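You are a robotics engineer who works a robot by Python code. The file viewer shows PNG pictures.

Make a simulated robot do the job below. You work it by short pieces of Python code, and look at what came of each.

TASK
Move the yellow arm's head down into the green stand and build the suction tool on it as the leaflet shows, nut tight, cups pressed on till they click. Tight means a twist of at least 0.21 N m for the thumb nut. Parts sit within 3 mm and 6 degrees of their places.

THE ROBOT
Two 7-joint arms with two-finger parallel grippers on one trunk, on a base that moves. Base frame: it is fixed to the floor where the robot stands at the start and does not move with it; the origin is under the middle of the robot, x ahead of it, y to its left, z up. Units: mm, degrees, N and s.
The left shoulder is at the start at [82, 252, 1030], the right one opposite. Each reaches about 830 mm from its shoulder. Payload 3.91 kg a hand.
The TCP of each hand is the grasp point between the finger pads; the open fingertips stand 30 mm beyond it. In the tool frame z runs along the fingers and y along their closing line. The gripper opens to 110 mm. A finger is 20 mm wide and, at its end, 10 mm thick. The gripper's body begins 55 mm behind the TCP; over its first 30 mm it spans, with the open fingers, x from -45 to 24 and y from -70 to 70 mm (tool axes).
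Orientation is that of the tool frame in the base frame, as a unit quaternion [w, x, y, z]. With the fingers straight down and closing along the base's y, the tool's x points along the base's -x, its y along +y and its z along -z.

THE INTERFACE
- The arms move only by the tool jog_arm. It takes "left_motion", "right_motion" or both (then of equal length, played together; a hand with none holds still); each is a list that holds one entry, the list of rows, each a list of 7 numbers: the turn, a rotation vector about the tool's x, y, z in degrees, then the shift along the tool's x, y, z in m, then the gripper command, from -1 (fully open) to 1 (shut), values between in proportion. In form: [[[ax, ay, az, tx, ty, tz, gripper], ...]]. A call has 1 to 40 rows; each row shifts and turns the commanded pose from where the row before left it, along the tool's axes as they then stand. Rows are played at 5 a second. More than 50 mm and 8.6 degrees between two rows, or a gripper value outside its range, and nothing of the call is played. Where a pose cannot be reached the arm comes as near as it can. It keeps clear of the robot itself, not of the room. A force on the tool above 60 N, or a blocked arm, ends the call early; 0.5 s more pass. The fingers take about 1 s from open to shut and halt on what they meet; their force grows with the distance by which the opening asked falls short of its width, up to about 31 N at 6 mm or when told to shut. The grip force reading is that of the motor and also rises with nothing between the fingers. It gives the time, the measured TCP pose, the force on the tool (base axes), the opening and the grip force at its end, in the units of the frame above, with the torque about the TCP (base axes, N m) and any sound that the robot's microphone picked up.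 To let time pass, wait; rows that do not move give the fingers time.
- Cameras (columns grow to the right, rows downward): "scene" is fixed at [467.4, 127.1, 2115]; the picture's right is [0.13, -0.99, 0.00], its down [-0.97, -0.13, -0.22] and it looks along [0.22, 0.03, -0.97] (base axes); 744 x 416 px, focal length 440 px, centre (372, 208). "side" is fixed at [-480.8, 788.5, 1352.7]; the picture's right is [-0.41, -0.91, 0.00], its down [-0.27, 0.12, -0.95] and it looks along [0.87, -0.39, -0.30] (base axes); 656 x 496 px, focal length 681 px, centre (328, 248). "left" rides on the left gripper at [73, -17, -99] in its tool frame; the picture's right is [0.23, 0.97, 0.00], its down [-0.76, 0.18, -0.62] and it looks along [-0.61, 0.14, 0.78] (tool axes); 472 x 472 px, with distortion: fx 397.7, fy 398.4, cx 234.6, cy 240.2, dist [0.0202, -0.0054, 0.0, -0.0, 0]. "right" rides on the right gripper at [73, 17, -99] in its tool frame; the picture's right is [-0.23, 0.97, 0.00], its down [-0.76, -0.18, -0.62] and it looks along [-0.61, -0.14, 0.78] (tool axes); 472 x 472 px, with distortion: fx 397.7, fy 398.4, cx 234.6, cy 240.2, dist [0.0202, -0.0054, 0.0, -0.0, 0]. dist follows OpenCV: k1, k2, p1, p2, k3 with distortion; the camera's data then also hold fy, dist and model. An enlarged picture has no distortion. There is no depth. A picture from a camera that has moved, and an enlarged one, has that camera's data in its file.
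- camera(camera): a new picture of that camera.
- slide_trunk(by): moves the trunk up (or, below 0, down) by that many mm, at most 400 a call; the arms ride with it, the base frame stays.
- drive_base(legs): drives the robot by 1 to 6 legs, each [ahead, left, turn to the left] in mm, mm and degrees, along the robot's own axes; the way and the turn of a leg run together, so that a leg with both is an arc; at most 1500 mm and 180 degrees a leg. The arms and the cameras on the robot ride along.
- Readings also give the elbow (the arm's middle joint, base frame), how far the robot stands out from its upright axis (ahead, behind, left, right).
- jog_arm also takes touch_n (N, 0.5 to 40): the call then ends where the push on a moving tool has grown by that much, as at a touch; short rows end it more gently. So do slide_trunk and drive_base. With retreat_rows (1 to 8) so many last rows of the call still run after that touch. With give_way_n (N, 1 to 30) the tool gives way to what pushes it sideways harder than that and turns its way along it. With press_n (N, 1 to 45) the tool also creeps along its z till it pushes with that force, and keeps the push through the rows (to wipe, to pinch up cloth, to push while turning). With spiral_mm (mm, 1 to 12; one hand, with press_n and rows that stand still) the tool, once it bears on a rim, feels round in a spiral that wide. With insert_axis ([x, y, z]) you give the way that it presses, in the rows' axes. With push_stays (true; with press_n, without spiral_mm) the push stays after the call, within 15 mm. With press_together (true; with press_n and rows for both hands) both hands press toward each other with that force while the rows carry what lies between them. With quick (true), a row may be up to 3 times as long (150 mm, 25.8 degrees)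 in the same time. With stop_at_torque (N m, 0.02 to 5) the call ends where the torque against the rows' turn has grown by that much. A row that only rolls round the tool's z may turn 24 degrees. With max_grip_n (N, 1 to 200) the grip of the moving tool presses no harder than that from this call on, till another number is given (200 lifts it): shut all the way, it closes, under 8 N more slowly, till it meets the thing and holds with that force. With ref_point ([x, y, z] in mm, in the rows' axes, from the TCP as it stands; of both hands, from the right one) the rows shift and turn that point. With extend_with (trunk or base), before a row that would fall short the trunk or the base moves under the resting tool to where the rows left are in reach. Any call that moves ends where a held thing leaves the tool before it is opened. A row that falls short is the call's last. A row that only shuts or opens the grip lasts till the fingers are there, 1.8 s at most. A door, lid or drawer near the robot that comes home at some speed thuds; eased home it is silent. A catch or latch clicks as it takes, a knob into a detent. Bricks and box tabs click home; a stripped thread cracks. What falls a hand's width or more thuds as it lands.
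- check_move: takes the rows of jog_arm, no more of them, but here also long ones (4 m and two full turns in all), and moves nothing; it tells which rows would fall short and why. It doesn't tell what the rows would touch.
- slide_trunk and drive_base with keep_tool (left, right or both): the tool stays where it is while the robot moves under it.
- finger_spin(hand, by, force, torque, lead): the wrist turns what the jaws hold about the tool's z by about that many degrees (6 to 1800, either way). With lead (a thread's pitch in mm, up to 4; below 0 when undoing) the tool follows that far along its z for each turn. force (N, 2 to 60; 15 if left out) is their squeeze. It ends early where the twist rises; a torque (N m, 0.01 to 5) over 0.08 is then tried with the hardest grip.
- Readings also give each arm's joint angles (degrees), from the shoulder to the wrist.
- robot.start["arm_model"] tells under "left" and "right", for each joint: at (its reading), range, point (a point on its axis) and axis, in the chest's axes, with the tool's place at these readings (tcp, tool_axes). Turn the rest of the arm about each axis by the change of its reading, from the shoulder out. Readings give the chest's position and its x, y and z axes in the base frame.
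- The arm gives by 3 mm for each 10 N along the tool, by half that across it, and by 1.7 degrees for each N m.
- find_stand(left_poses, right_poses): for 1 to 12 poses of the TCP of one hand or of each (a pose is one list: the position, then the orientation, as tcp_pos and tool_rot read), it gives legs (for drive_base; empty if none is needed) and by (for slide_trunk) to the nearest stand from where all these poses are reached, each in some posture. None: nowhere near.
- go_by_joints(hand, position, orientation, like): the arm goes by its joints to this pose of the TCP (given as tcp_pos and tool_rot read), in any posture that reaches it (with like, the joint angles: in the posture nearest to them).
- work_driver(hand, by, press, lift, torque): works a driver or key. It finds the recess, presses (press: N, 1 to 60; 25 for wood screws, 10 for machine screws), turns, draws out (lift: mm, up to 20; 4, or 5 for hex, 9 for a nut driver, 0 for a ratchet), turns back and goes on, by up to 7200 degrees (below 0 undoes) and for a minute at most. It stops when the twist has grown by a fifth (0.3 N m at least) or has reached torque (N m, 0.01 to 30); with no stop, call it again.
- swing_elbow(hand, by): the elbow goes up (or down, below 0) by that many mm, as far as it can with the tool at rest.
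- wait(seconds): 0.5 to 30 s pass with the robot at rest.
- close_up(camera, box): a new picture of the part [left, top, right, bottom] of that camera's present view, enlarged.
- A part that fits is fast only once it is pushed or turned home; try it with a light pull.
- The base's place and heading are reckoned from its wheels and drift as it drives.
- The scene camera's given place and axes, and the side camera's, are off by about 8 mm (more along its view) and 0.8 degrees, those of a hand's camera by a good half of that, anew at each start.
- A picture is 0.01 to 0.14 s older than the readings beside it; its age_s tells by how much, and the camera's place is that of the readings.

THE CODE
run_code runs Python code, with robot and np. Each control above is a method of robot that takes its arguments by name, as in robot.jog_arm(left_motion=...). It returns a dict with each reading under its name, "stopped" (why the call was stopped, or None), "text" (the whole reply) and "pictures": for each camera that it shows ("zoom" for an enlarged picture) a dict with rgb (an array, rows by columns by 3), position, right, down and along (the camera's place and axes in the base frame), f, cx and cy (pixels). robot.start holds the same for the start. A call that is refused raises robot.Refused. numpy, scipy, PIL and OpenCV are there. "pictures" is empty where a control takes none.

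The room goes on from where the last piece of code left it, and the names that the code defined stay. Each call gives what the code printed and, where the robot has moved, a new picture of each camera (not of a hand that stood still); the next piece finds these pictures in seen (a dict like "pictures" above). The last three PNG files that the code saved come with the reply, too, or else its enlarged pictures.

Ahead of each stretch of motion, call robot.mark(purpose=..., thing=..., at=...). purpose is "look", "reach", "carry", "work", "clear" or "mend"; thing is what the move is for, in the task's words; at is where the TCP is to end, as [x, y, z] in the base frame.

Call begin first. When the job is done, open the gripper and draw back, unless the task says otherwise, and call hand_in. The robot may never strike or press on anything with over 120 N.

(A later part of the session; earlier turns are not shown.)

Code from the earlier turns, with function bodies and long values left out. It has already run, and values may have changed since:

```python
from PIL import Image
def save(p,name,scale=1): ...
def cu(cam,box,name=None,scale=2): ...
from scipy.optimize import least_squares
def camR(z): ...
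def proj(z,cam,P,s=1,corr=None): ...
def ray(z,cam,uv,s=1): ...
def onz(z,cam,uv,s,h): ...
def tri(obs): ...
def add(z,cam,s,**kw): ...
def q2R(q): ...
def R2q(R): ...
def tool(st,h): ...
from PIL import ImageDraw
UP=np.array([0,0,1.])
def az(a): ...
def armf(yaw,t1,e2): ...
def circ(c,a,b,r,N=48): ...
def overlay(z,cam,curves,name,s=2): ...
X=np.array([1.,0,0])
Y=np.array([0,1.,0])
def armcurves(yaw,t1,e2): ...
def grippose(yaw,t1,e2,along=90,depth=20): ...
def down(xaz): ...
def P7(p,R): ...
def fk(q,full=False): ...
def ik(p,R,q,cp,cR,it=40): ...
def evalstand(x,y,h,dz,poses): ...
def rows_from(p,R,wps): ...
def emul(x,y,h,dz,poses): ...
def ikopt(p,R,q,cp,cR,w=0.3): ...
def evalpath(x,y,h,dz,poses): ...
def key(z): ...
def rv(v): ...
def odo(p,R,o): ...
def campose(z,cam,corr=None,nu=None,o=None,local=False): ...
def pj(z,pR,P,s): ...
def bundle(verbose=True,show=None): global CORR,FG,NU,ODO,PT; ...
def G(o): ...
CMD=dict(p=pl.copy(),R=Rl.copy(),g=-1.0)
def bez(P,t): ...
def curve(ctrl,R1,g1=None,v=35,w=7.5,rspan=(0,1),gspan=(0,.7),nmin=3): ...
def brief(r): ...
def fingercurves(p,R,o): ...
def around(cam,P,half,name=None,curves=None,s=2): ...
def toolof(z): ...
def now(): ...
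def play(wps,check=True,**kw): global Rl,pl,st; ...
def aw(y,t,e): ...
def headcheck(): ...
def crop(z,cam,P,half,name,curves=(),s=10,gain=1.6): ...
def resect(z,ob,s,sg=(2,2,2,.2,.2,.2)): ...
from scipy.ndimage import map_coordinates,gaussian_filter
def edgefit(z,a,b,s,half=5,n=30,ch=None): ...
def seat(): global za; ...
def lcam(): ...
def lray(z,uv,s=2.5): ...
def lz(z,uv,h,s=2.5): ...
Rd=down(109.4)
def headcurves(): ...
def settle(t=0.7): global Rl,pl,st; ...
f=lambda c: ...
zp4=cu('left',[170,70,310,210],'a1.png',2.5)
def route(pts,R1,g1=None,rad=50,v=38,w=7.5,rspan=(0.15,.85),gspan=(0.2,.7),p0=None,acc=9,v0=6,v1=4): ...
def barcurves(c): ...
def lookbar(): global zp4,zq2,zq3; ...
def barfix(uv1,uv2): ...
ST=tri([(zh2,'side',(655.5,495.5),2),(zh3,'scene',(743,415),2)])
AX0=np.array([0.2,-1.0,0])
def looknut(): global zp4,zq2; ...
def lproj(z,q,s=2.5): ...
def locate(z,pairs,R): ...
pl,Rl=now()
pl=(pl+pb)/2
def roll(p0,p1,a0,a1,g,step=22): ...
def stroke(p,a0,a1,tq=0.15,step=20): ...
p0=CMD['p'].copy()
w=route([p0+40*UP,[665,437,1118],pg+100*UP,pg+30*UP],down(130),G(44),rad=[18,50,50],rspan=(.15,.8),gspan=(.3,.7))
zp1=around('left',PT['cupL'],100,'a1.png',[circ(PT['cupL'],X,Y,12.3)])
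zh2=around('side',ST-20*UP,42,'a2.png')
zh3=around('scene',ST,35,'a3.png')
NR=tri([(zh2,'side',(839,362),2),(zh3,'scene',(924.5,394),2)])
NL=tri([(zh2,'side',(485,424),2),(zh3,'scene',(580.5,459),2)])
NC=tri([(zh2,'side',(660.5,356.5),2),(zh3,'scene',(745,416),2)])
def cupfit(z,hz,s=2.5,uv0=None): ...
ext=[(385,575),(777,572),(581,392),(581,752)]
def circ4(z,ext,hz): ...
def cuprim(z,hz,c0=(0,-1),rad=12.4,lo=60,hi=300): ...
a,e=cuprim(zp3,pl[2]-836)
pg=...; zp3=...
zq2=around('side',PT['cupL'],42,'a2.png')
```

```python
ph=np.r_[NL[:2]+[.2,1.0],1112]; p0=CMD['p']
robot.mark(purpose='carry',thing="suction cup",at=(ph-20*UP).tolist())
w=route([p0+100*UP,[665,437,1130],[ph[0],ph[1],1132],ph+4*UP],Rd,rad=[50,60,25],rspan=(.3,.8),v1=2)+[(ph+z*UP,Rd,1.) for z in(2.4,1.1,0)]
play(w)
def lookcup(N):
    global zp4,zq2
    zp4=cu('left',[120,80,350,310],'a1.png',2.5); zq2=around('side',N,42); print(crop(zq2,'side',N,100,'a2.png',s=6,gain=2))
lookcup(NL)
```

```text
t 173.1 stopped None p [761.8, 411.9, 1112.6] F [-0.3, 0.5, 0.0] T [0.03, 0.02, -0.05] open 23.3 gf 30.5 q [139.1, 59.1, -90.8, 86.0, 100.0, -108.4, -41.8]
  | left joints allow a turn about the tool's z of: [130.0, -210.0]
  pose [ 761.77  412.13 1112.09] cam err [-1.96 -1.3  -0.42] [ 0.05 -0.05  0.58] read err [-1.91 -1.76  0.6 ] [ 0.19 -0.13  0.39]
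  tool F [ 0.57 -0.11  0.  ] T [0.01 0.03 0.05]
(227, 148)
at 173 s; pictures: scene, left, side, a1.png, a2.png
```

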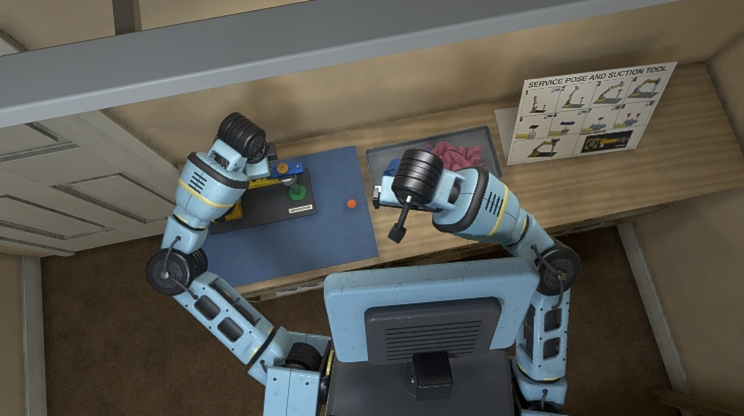

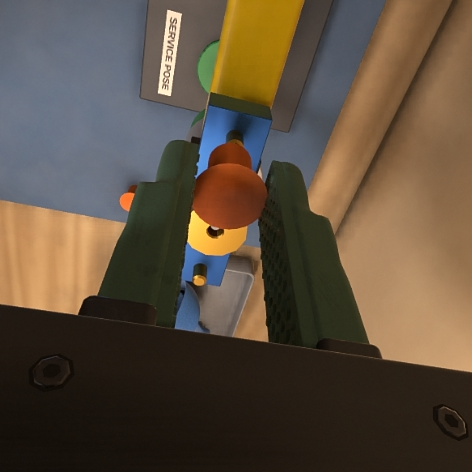

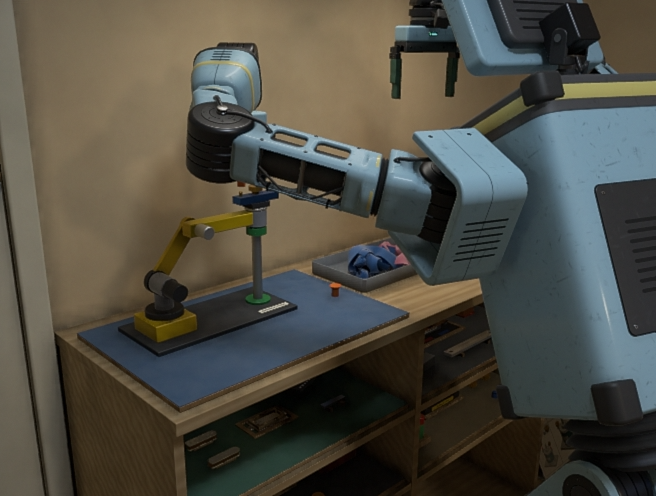

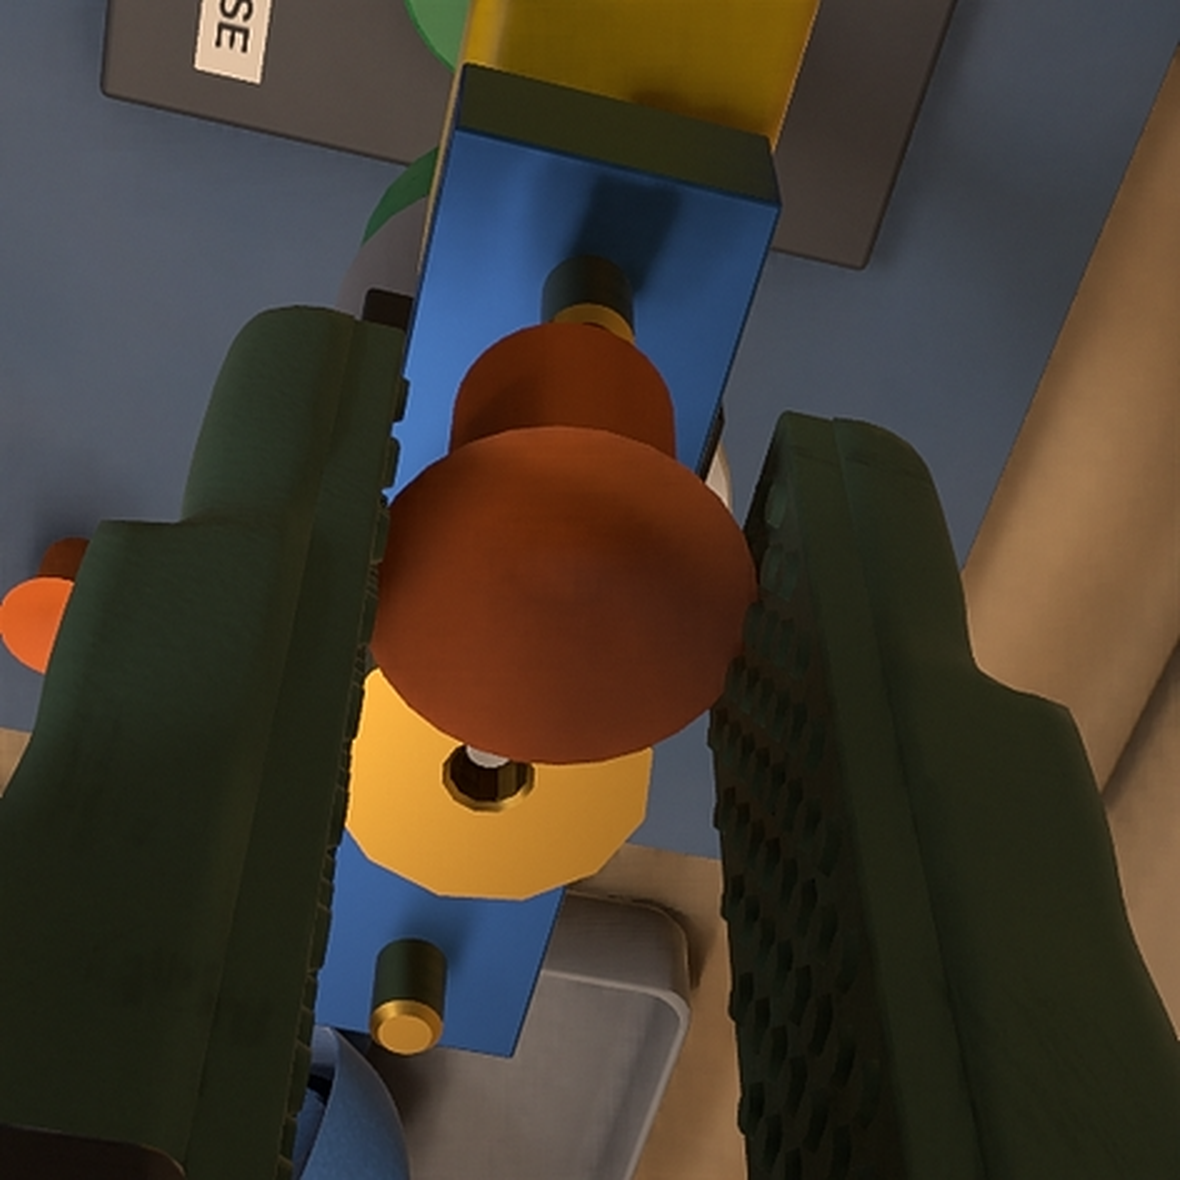

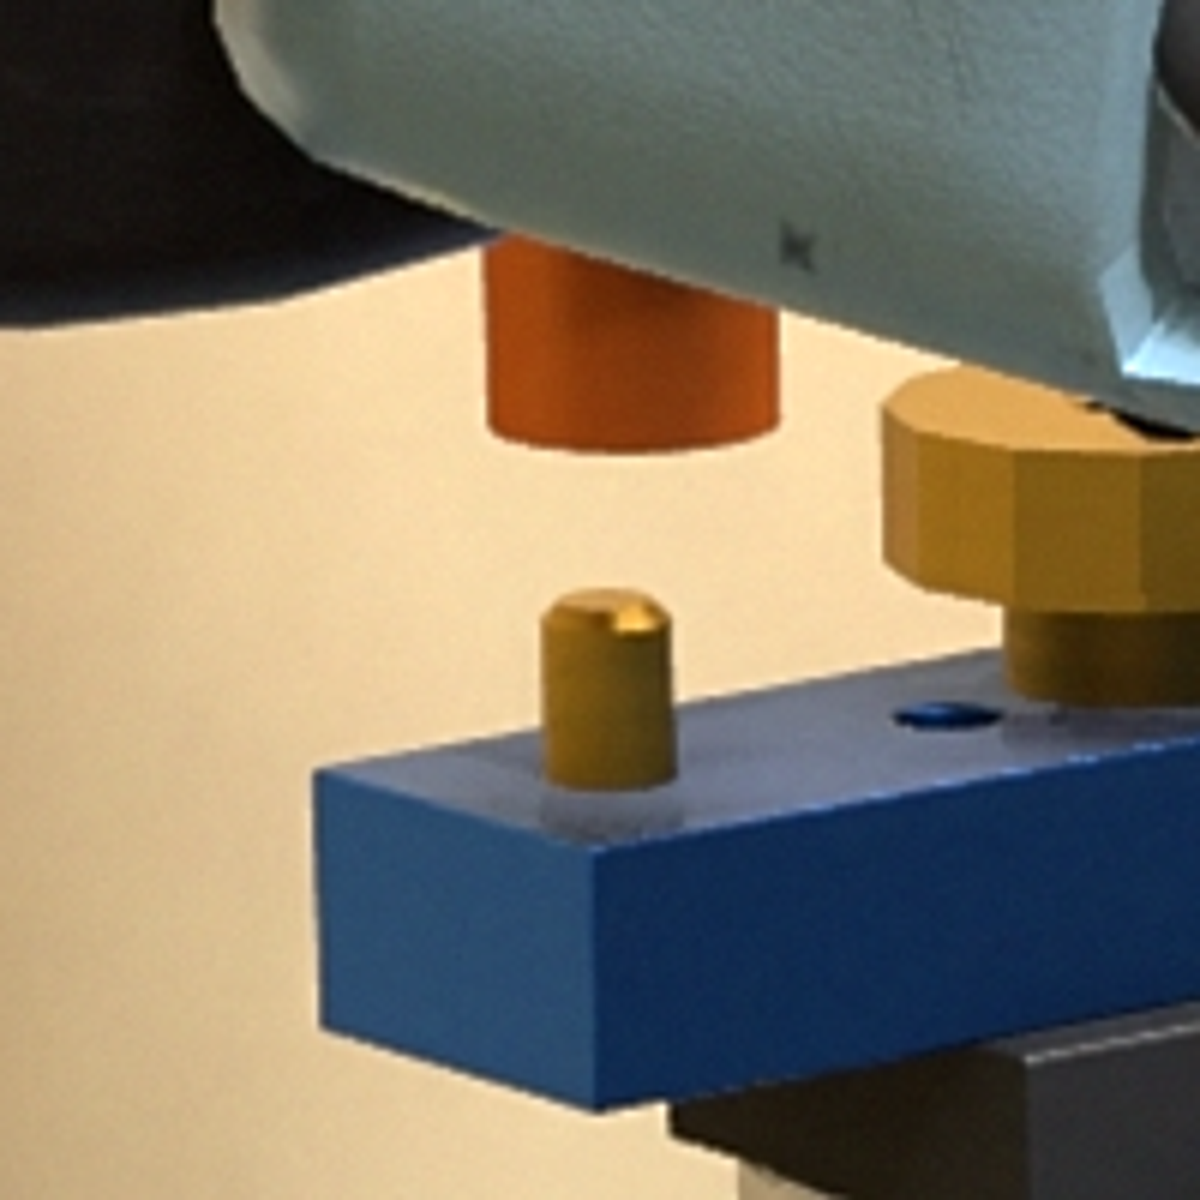

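```python
import inspect
print(CMD, pl, Rl)
print(locate(zp4,[(NR,(406,1032)),(NC,(488.5,777))],Rl))
```

```text
{'p': array([ 763.71,  413.66, 1112.  ]), 'R': array([[-0.33,  0.94, -0.  ],
       [ 0.94,  0.33, -0.  ],
       [ 0.  , -0.  , -1.  ]]), 'g': 1.0} [ 761.77  412.13 1112.09] [[-0.34  0.94  0.  ]
 [ 0.94  0.34  0.  ]
 [ 0.    0.   -1.  ]]
tcp [ 762.55  412.8  1113.3 ] [ 0.22  0.07 -0.19 -0.06]
[ 762.55  412.8  1113.3 ]
at 173 s; pictures: none, as the robot has not moved
```

```python
tgt=CMD['p']+[1.6,0.9,-7.5]
robot.mark(purpose='carry',thing='first suction cup onto the inner nipple',at=[float(tgt[0]),float(tgt[1]),1092.0])
p=CMD['p'].copy()
play([(p+[1.0,.55,-2.5],Rd,1.0),(p+[1.6,.9,-5.5],Rd,1.0),(tgt,Rd,1.0),(tgt,Rd,1.0)])
lookcup(NL)
```

```text
t 174.2 stopped None p [764.0, 413.3, 1104.3] F [-0.2, 0.7, 0.3] T [-0.02, -0.02, 0.0] open 23.3 gf 30.2 q [138.2, 59.3, -90.9, 85.9, 99.5, -107.5, -42.2]
  | left joints allow a turn about the tool's z of: [130.0, -210.0]
  pose [ 765.07  413.31 1104.09] cam err [ 0.84 -1.24 -0.61] [ 0.09 -0.13  0.55] read err [-1.31 -1.26 -0.2 ] [ 0.19 -0.13  0.39]
  tool F [ 0.73  0.05 -0.3 ] T [-0.01 -0.03 -0.  ]
(227, 148)
at 174 s; pictures: scene, left, side, a1.png, a2.png
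```

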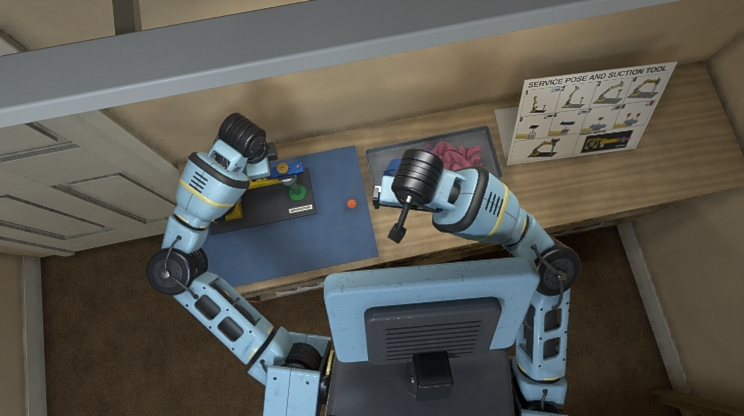

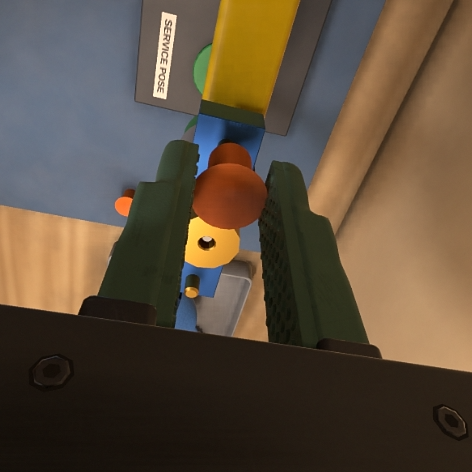

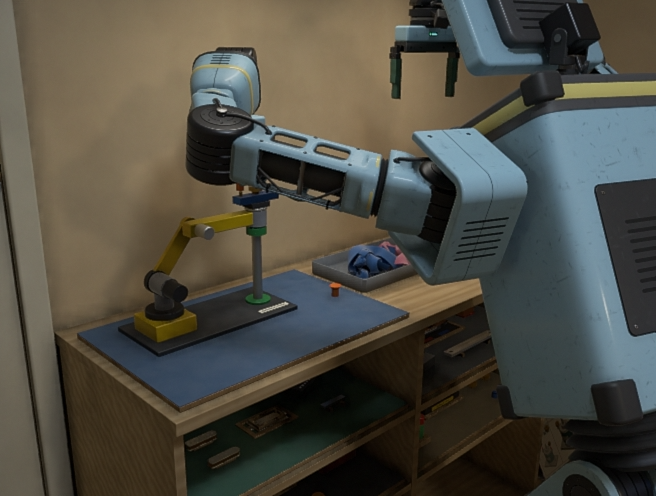

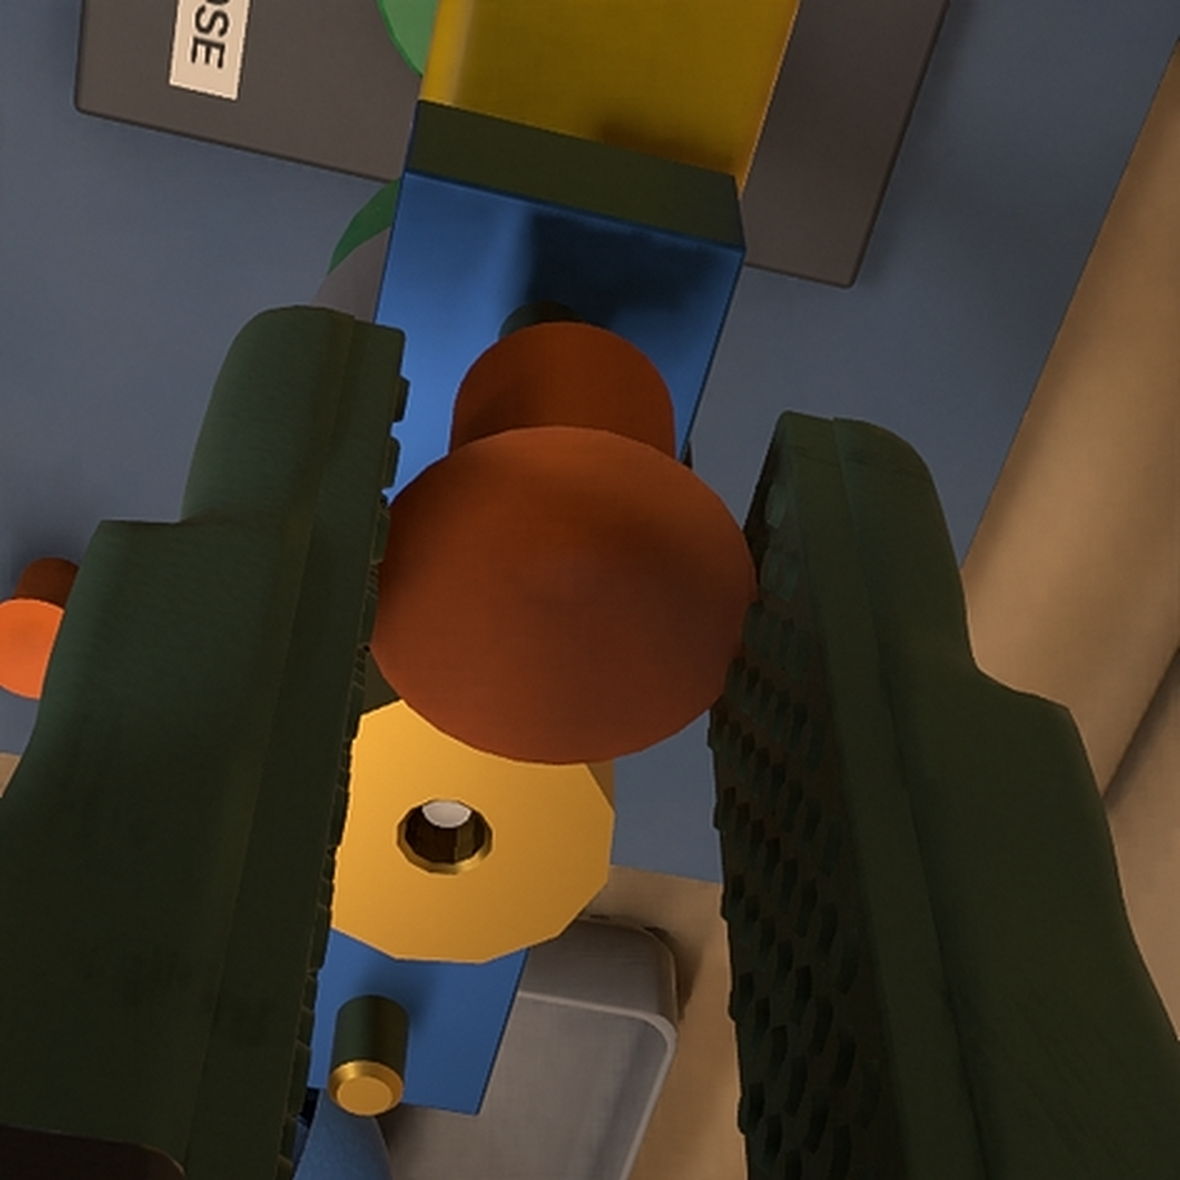

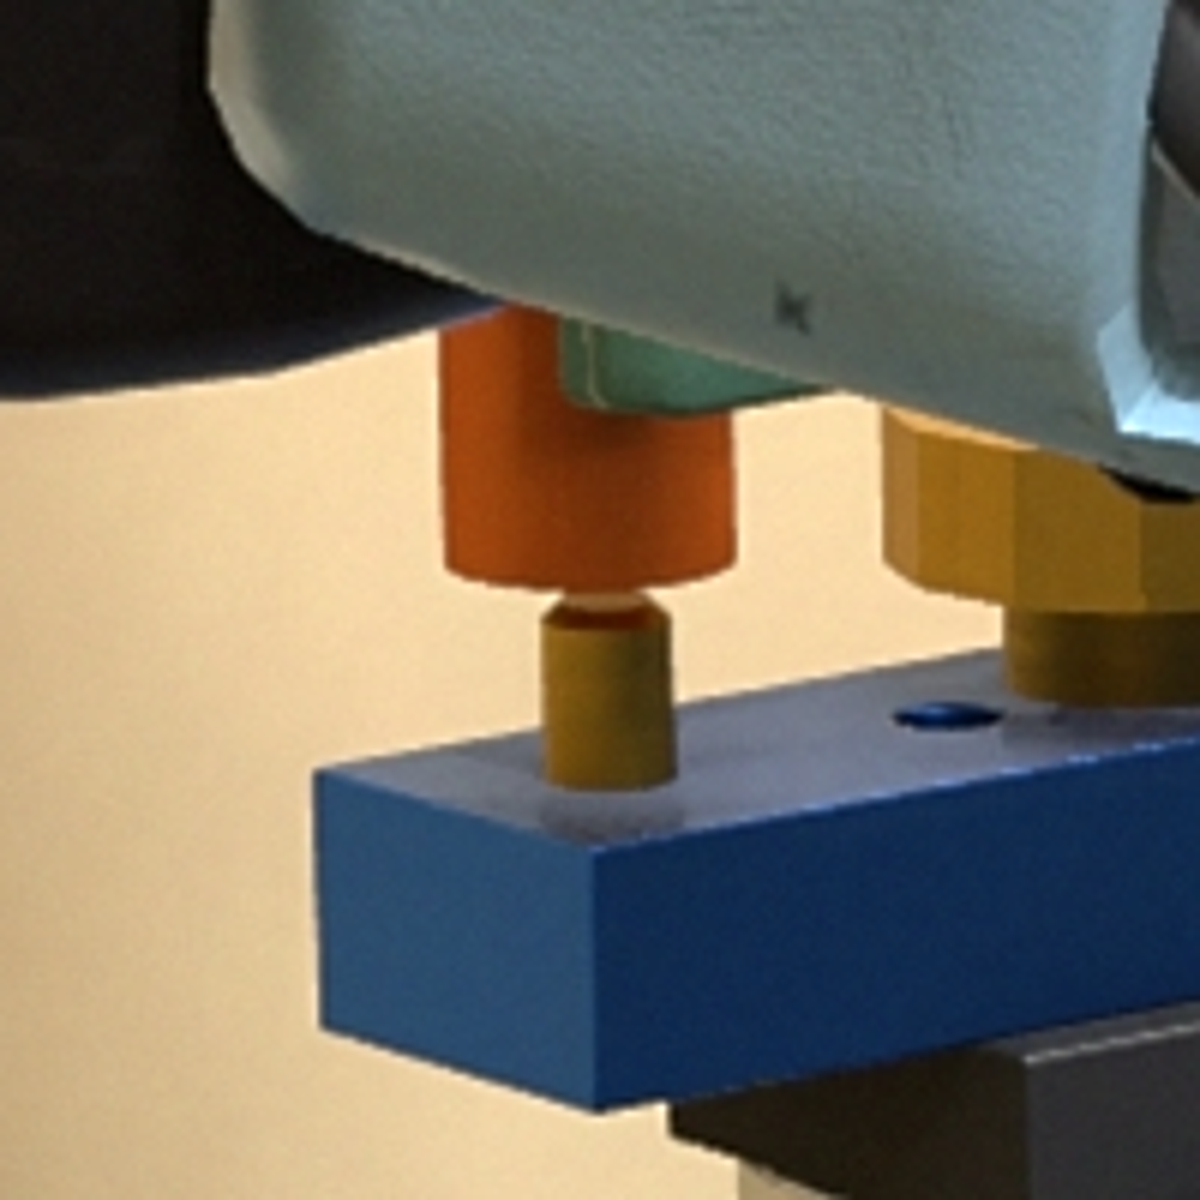

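```python
t=locate(zp4,[(NR,(365.5,1094)),(NC,(444.5,836))],Rl)
c=t+Rl@np.array([-0.5,-0.9,42.5]); print(c, NL-c, (NL-c)@np.array([-0.41,-0.91,0]))
# overlay stem bottom circle and nipple base circle
im=Image.open('a1.png').convert('RGB'); im=Image.fromarray(np.clip(np.asarray(im)*2.0,0,255).astype(np.uint8)); d=ImageDraw.Draw(im)
for a in np.radians(np.arange(0,360,8)):
    for q,col in [(np.array([-0.5+8*np.cos(a),-0.9+8*np.sin(a),42.5]),(0,255,0)),(Rl.T@(NL+[3.5*np.cos(a),3.5*np.sin(a),-9.9]-t),(255,0,255))]:
        u=lproj(zp4,q); d.point([u[0],u[1]],fill=col)
im.crop((420,250,720,550)).resize((1200,1200),Image.BICUBIC).save('a3.png')
```

```text
tcp [ 765.88  413.39 1103.7 ] [-0.22 -0.07  0.19  0.06]
[ 765.3   412.71 1061.2 ] [-1.79 -0.06 -1.85] 0.7865980198501967
at 174 s; pictures: a3.png
```

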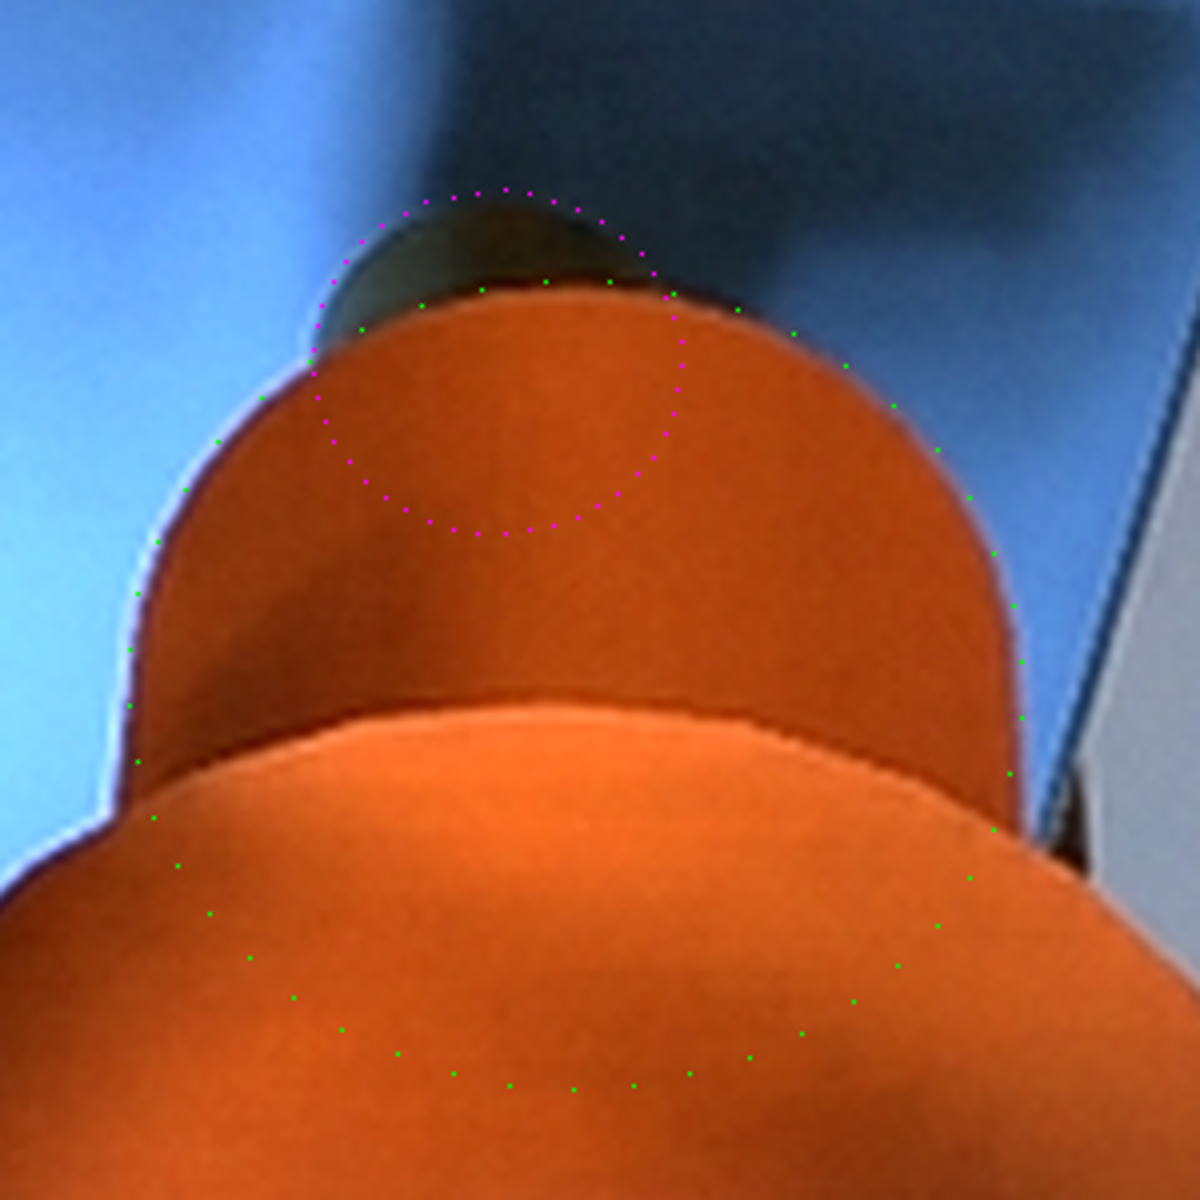

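```python
p=CMD['p'].copy()
play([(p+[-0.9,-.05,-0.5],Rd,1.0),(p+[-1.6,-.1,-1.2],Rd,1.0),(p+[-1.7,-.1,-2.2],Rd,1.0),(p+[-1.7,-.1,-3.4],Rd,1.0),(p+[-1.7,-.1,-4.6],Rd,1.0),(p+[-1.7,-.1,-5.8],Rd,1.0)],touch_n=4)
lookcup(NL)
```

```text
t 175.8 stopped None p [763.7, 412.1, 1098.0] F [-0.1, 0.4, 0.1] T [0.01, -0.01, 0.04] open 23.3 gf 29.7 q [137.6, 59.9, -90.8, 87.0, 99.3, -107.0, -41.7]
  | left joints allow a turn about the tool's z of: [130.0, -210.0]
  pose [ 763.94  413.13 1098.12] cam err [ 0.57 -0.29 -0.45] [ 0.11 -0.1   0.72] read err [ 0.09 -2.36 -0.7 ] [ 0.19 -0.13  0.39]
  tool F [ 0.41  0.04 -0.1 ] T [-0.01  0.01 -0.04]
(227, 148)
at 176 s; pictures: scene, left, side, a1.png, a2.png
```

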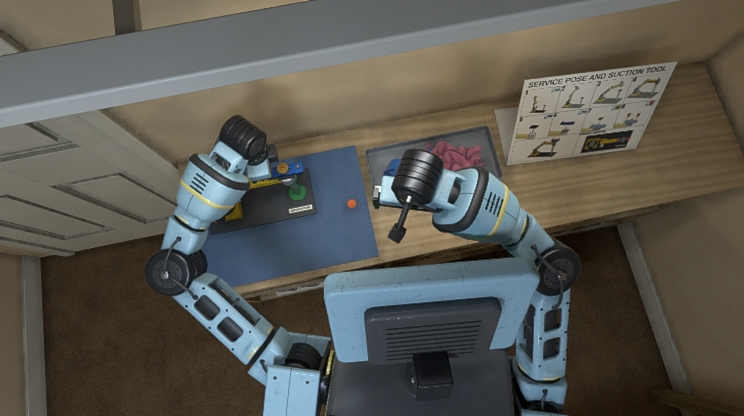

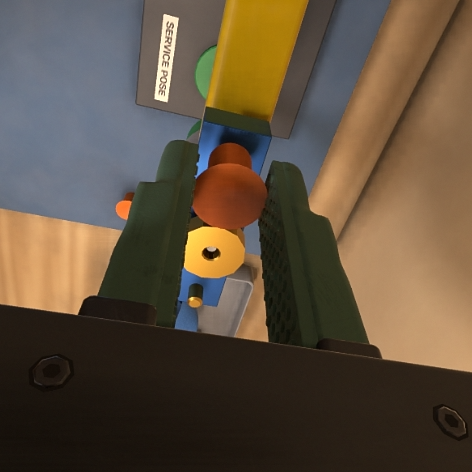

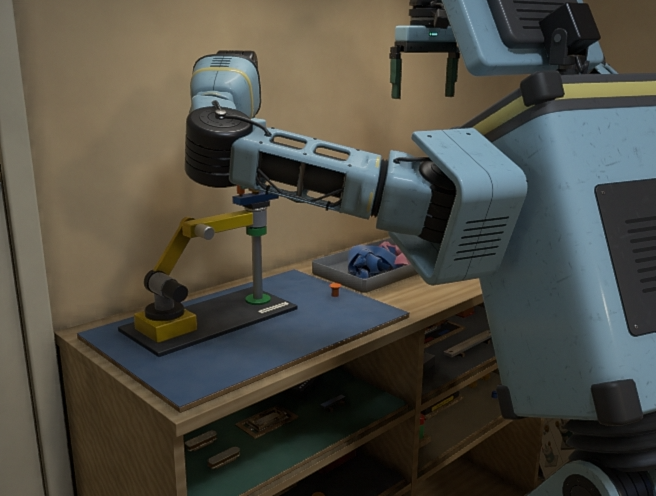

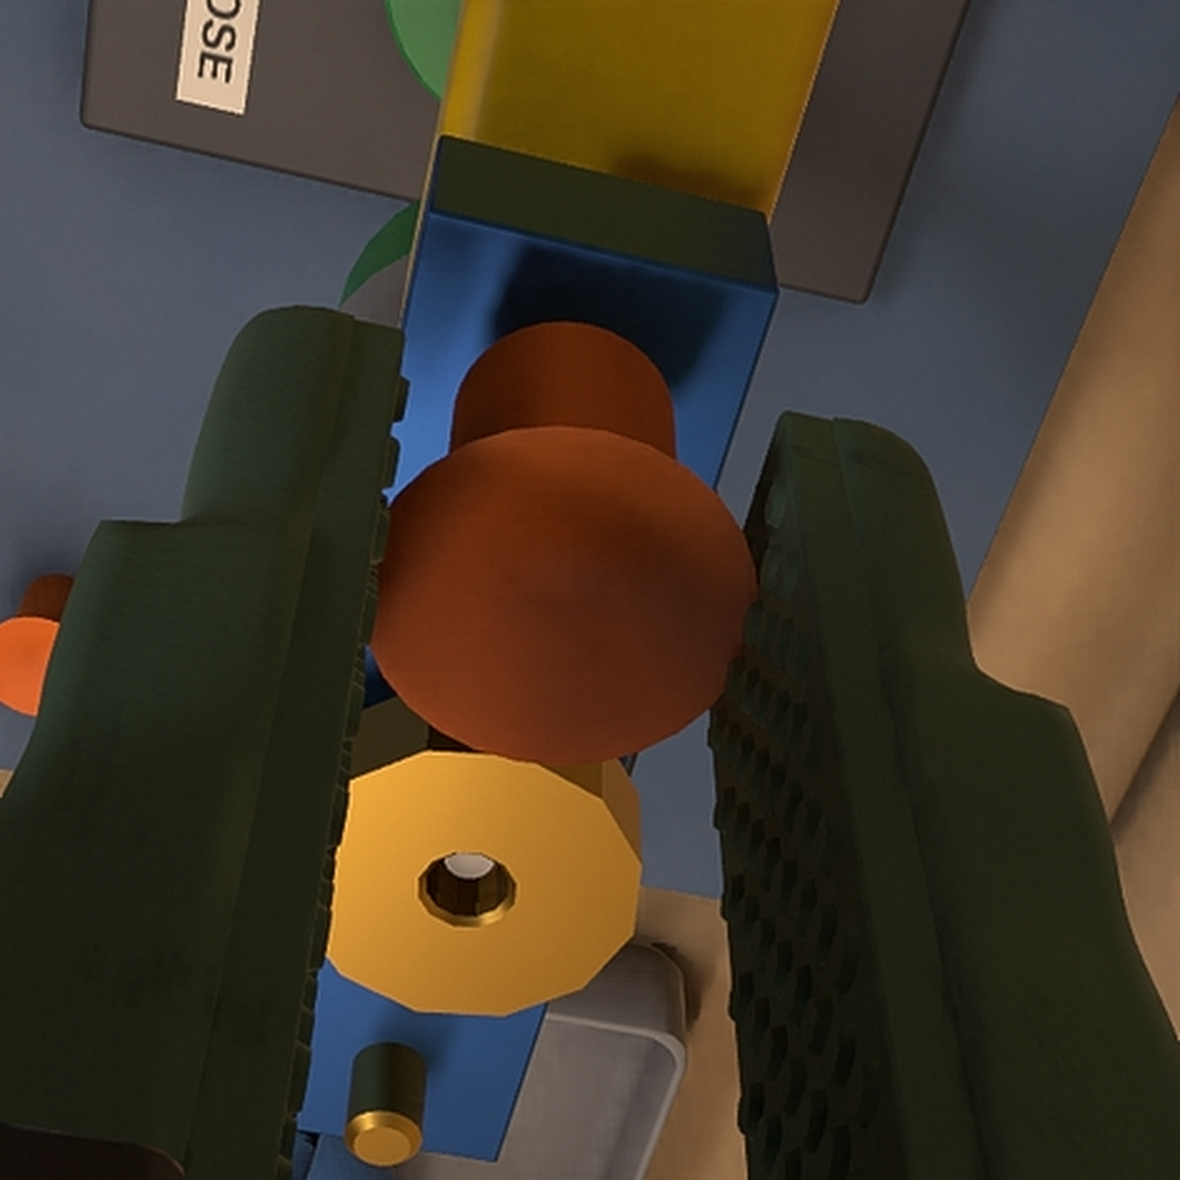

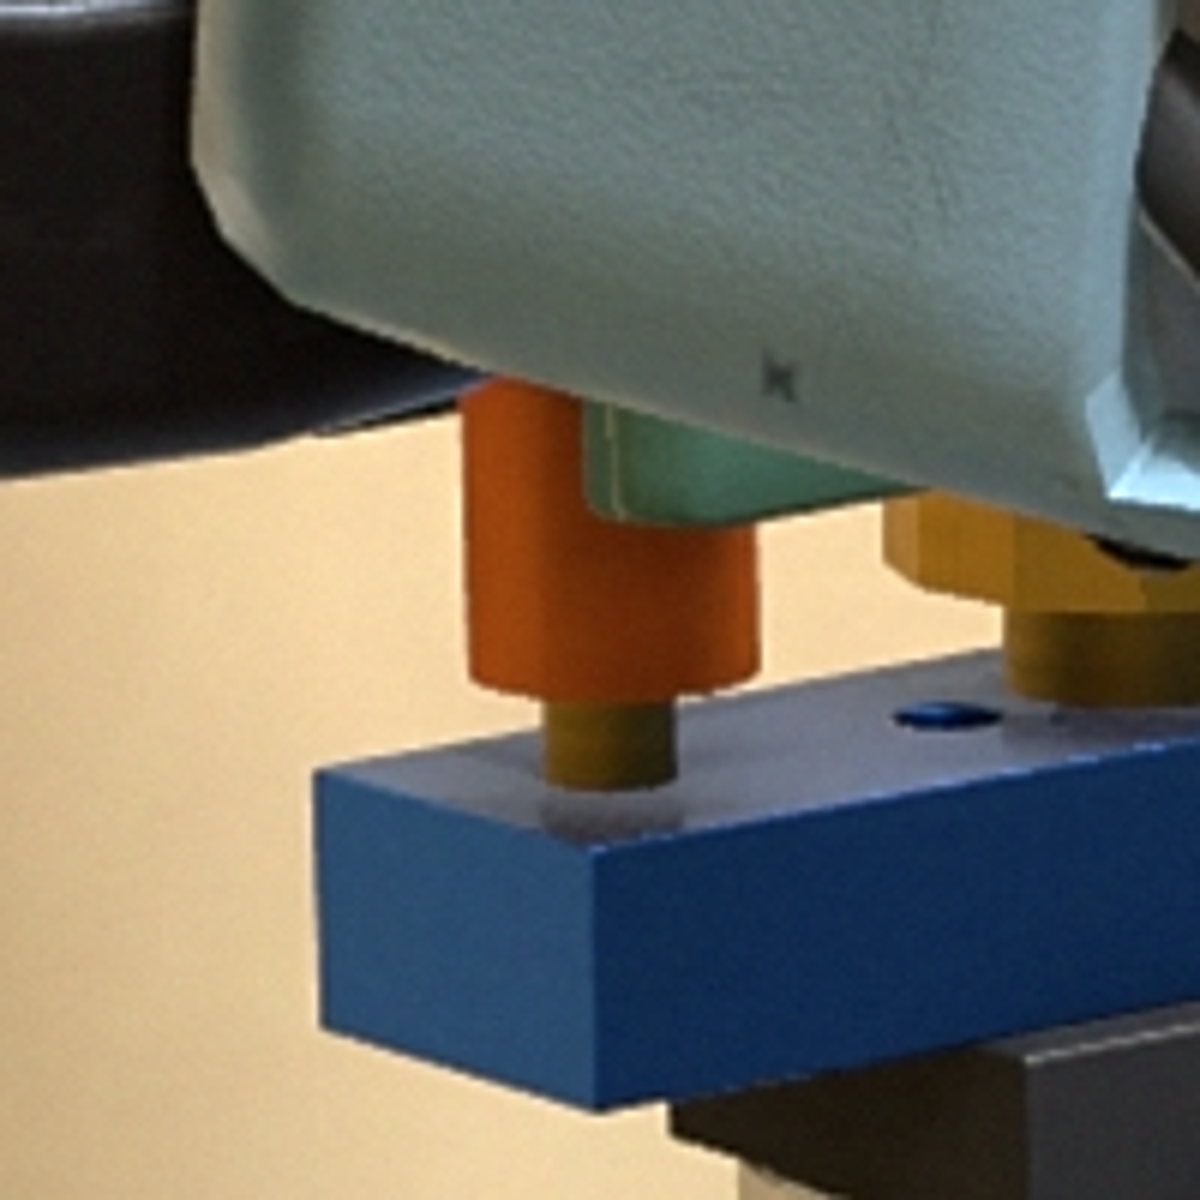

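```python
p=CMD['p'].copy()
robot.mark(purpose='work',thing='press the first suction cup on till it clicks',at=[float(p[0]),float(p[1]),1092.0])
s_=play([(p+[0,0,-1.2*k],Rd,1.0) for k in range(1,11)],touch_n=16)
print(s_['text'])
lookcup(NL)
```

```text
t 178.0 stopped None p [764.4, 413.2, 1091.4] F [1.6, 2.2, 12.9] T [-0.01, 0.15, 0.0] open 23.3 gf 30.1 q [136.7, 60.1, -90.7, 87.2, 99.0, -106.3, -41.8]
  | left joints allow a turn about the tool's z of: [130.0, -210.0]
  | heard: snap
  pose [ 763.98  413.46 1092.32] cam err [-0.05 -0.74  6.55] [0.05 0.   0.67] read err [ 0.79 -1.26  4.7 ] [0.   0.   0.39]
  tool F [  1.53   2.26 -12.9 ] T [0.14 0.04 0.  ]
clock: 178.0
left_tcp_pos: [764.4, 413.2, 1091.4]
left_tool_rot: [0.0, 0.575, 0.818, 0.0]
left_contact_force: [1.6, 2.2, 12.9]
left_ft_torque: [-0.01, 0.15, 0.0]
left_opening: 23.3
left_grip_force: 30.1
left_joint angles: [136.7, 60.1, -90.7, 87.2, 99.0, -106.3, -41.8]
left_elbow: [493.4, 528.6, 1191.3]
right_tcp_pos: [671.1, 66.3, 1264.7]
right_tool_rot: [0.001, -0.001, 1.0, -0.001]
right_contact_force: [0.1, -0.6, -0.6]
right_ft_torque: [-0.02, -0.04, 0.02]
right_opening: 109.9
right_grip_force: 0.0
right_joint angles: [150.0, -5.3, -73.3, 61.1, -65.7, 115.5, -103.2]
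right_elbow: [584.3, -191.0, 1311.2]
left joints allow a turn about the tool's z of: [130.0, -210.0]
trunk travel left (down, up): [-393.0, 121.0]
robot x, y, heading: [245.8, -0.4, 0.1]
stands out: [580.0, 294.0, 590.0, 312.0]
chest position: [292.0, 0.1, 1137.0]
chest axes: [[0.8869, 0.0013, -0.462], [-0.0013, 1.0, 0.0003], [0.462, 0.0003, 0.8869]]
heard: snap
(227, 148)
at 178 s; pictures: scene, left, side, a1.png, a2.png
```

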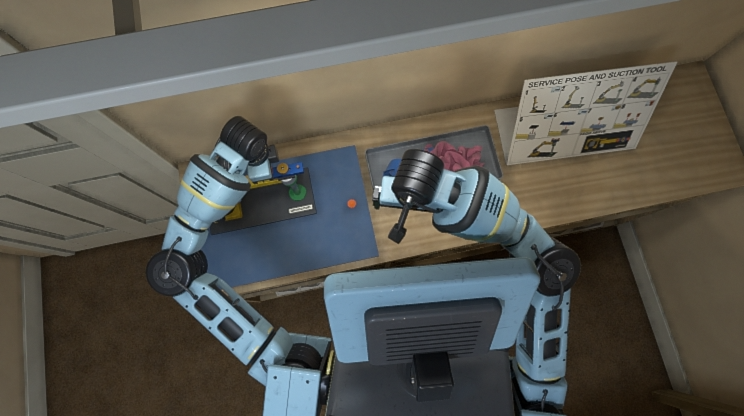

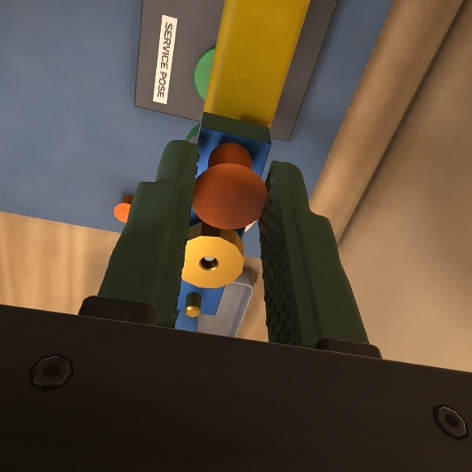

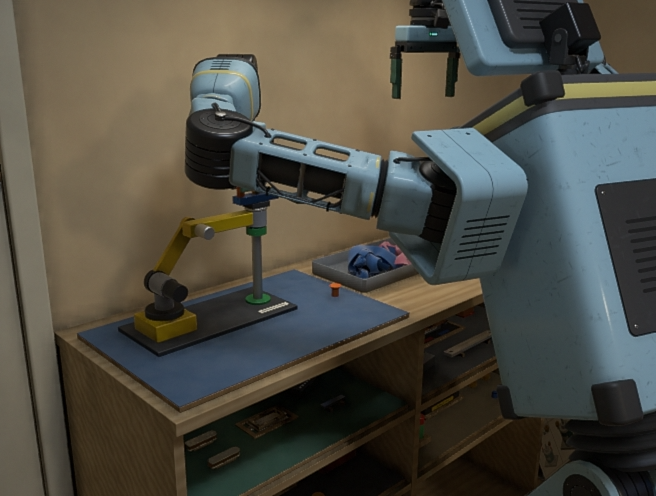

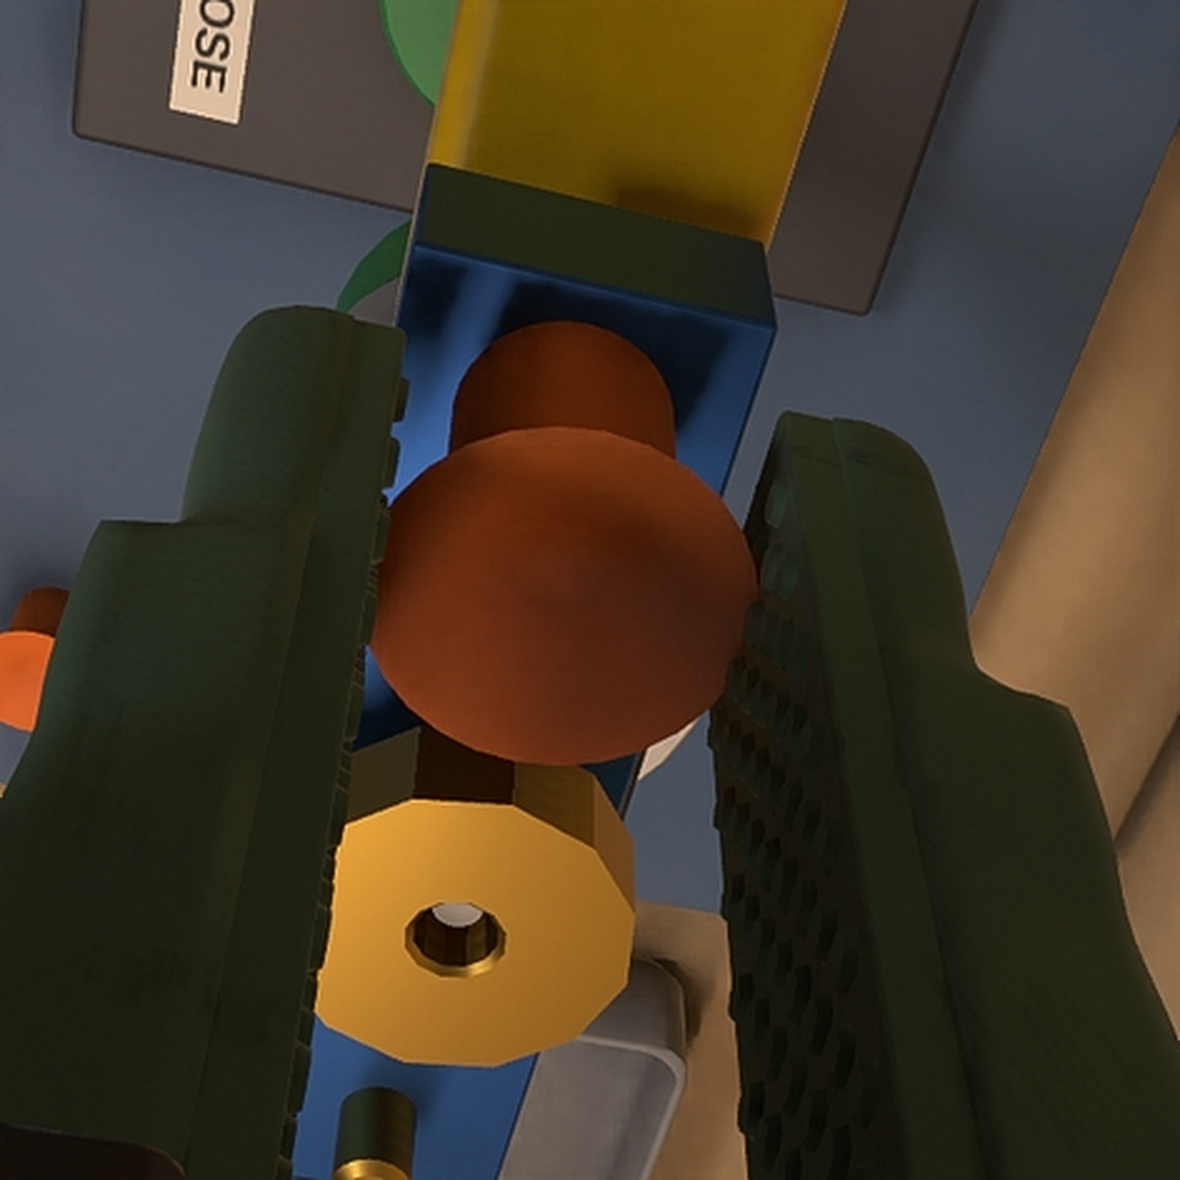

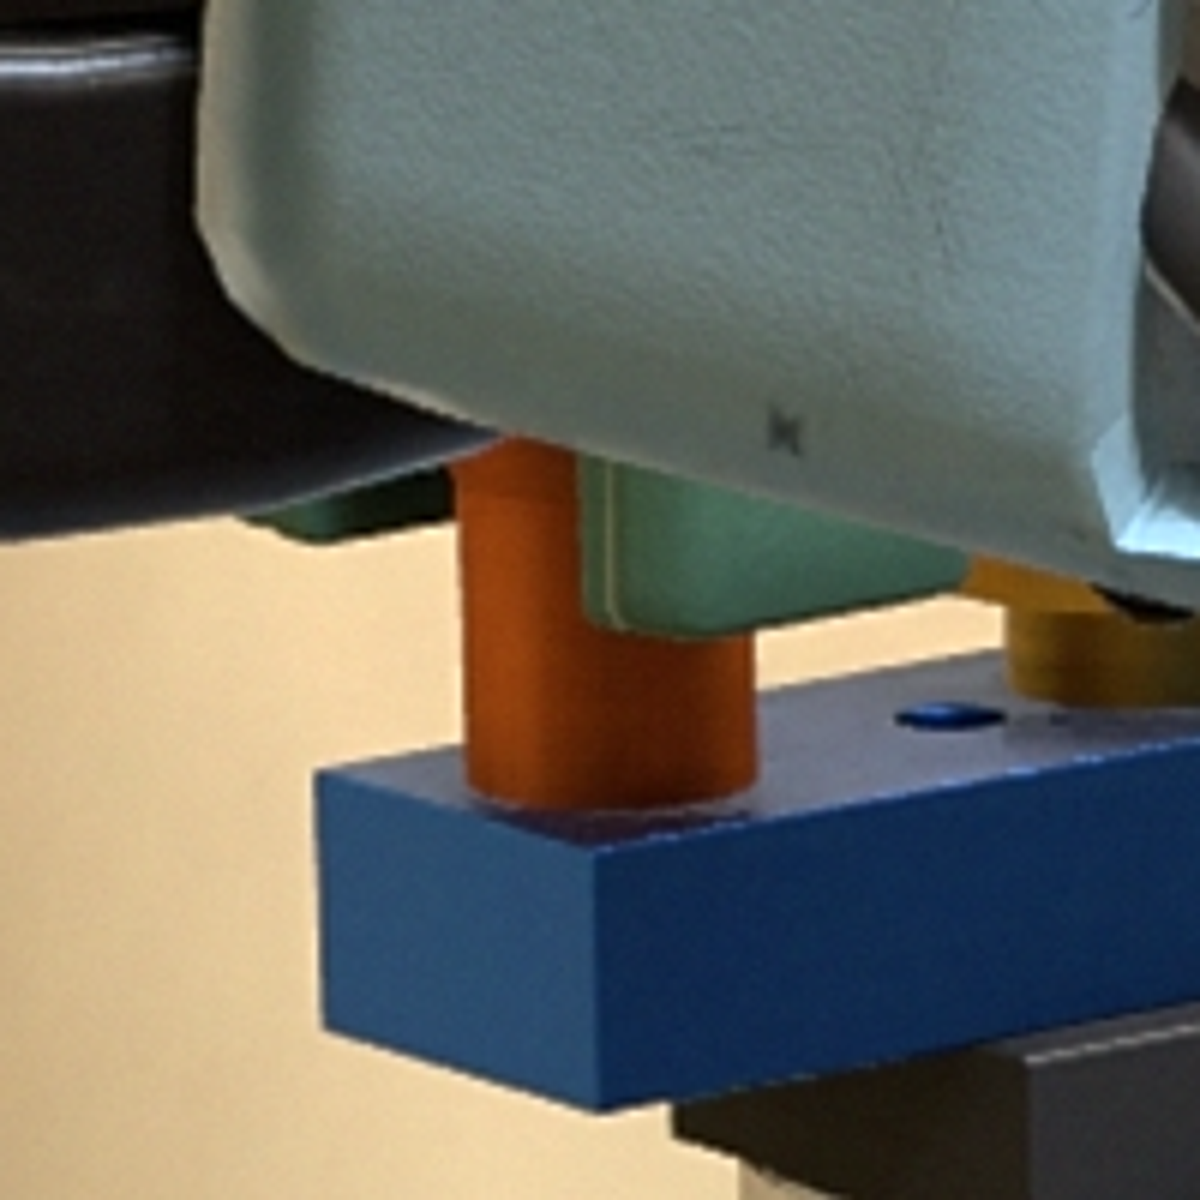

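```python
robot.mark(purpose='work',thing='check the first suction cup with a light pull',at=[float(p[0]),float(p[1]),1093.0])
def lift(dz,n=2):
    p=CMD['p'].copy()
    s_=play([(p+[0,0,dz*k/n],Rd,1.0) for k in range(1,n+1)]+[(p+[0,0,dz],Rd,1.0)]*0,check=False)
    return s_['left_contact_force'][2]
f=lift(1.5,1)
if f>6:
    f=lift(f/2.2,3)
print(f,CMD['p'])
```

```text
t 178.4 stopped None p [764.4, 413.2, 1091.4] F [0.8, 1.4, 10.5] T [-0.01, 0.08, 0.01] open 23.3 gf 29.9 q [136.7, 60.1, -90.7, 87.3, 99.0, -106.3, -41.8]
  | left joints allow a turn about the tool's z of: [130.0, -210.0]
  pose [ 763.97  413.46 1092.29] cam err [-0.08 -0.74  4.98] [ 0.05 -0.04  0.68] read err [ 0.79 -1.26  3.2 ] [ 0.03 -0.16  0.39]
  tool F [  1.04   1.25 -10.5 ] T [ 0.08  0.02 -0.01]
t 179.2 stopped None p [764.4, 413.2, 1091.4] F [0.2, -2.4, 0.7] T [-0.11, 0.02, 0.03] open 23.3 gf 30.0 q [136.7, 60.2, -90.6, 87.3, 99.0, -106.4, -41.8]
  | left joints allow a turn about the tool's z of: [130.0, -210.0]
  pose [ 763.99  413.47 1092.33] cam err [-0.03 -0.71  0.29] [0.02 0.02 0.63] read err [ 0.79 -1.26 -1.57] [0.   0.   0.39]
  tool F [-2.32 -0.63 -0.7 ] T [ 0.06 -0.1  -0.03]
0.7 [ 763.61  414.46 1092.97]
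at 179 s; pictures: scene, side
```

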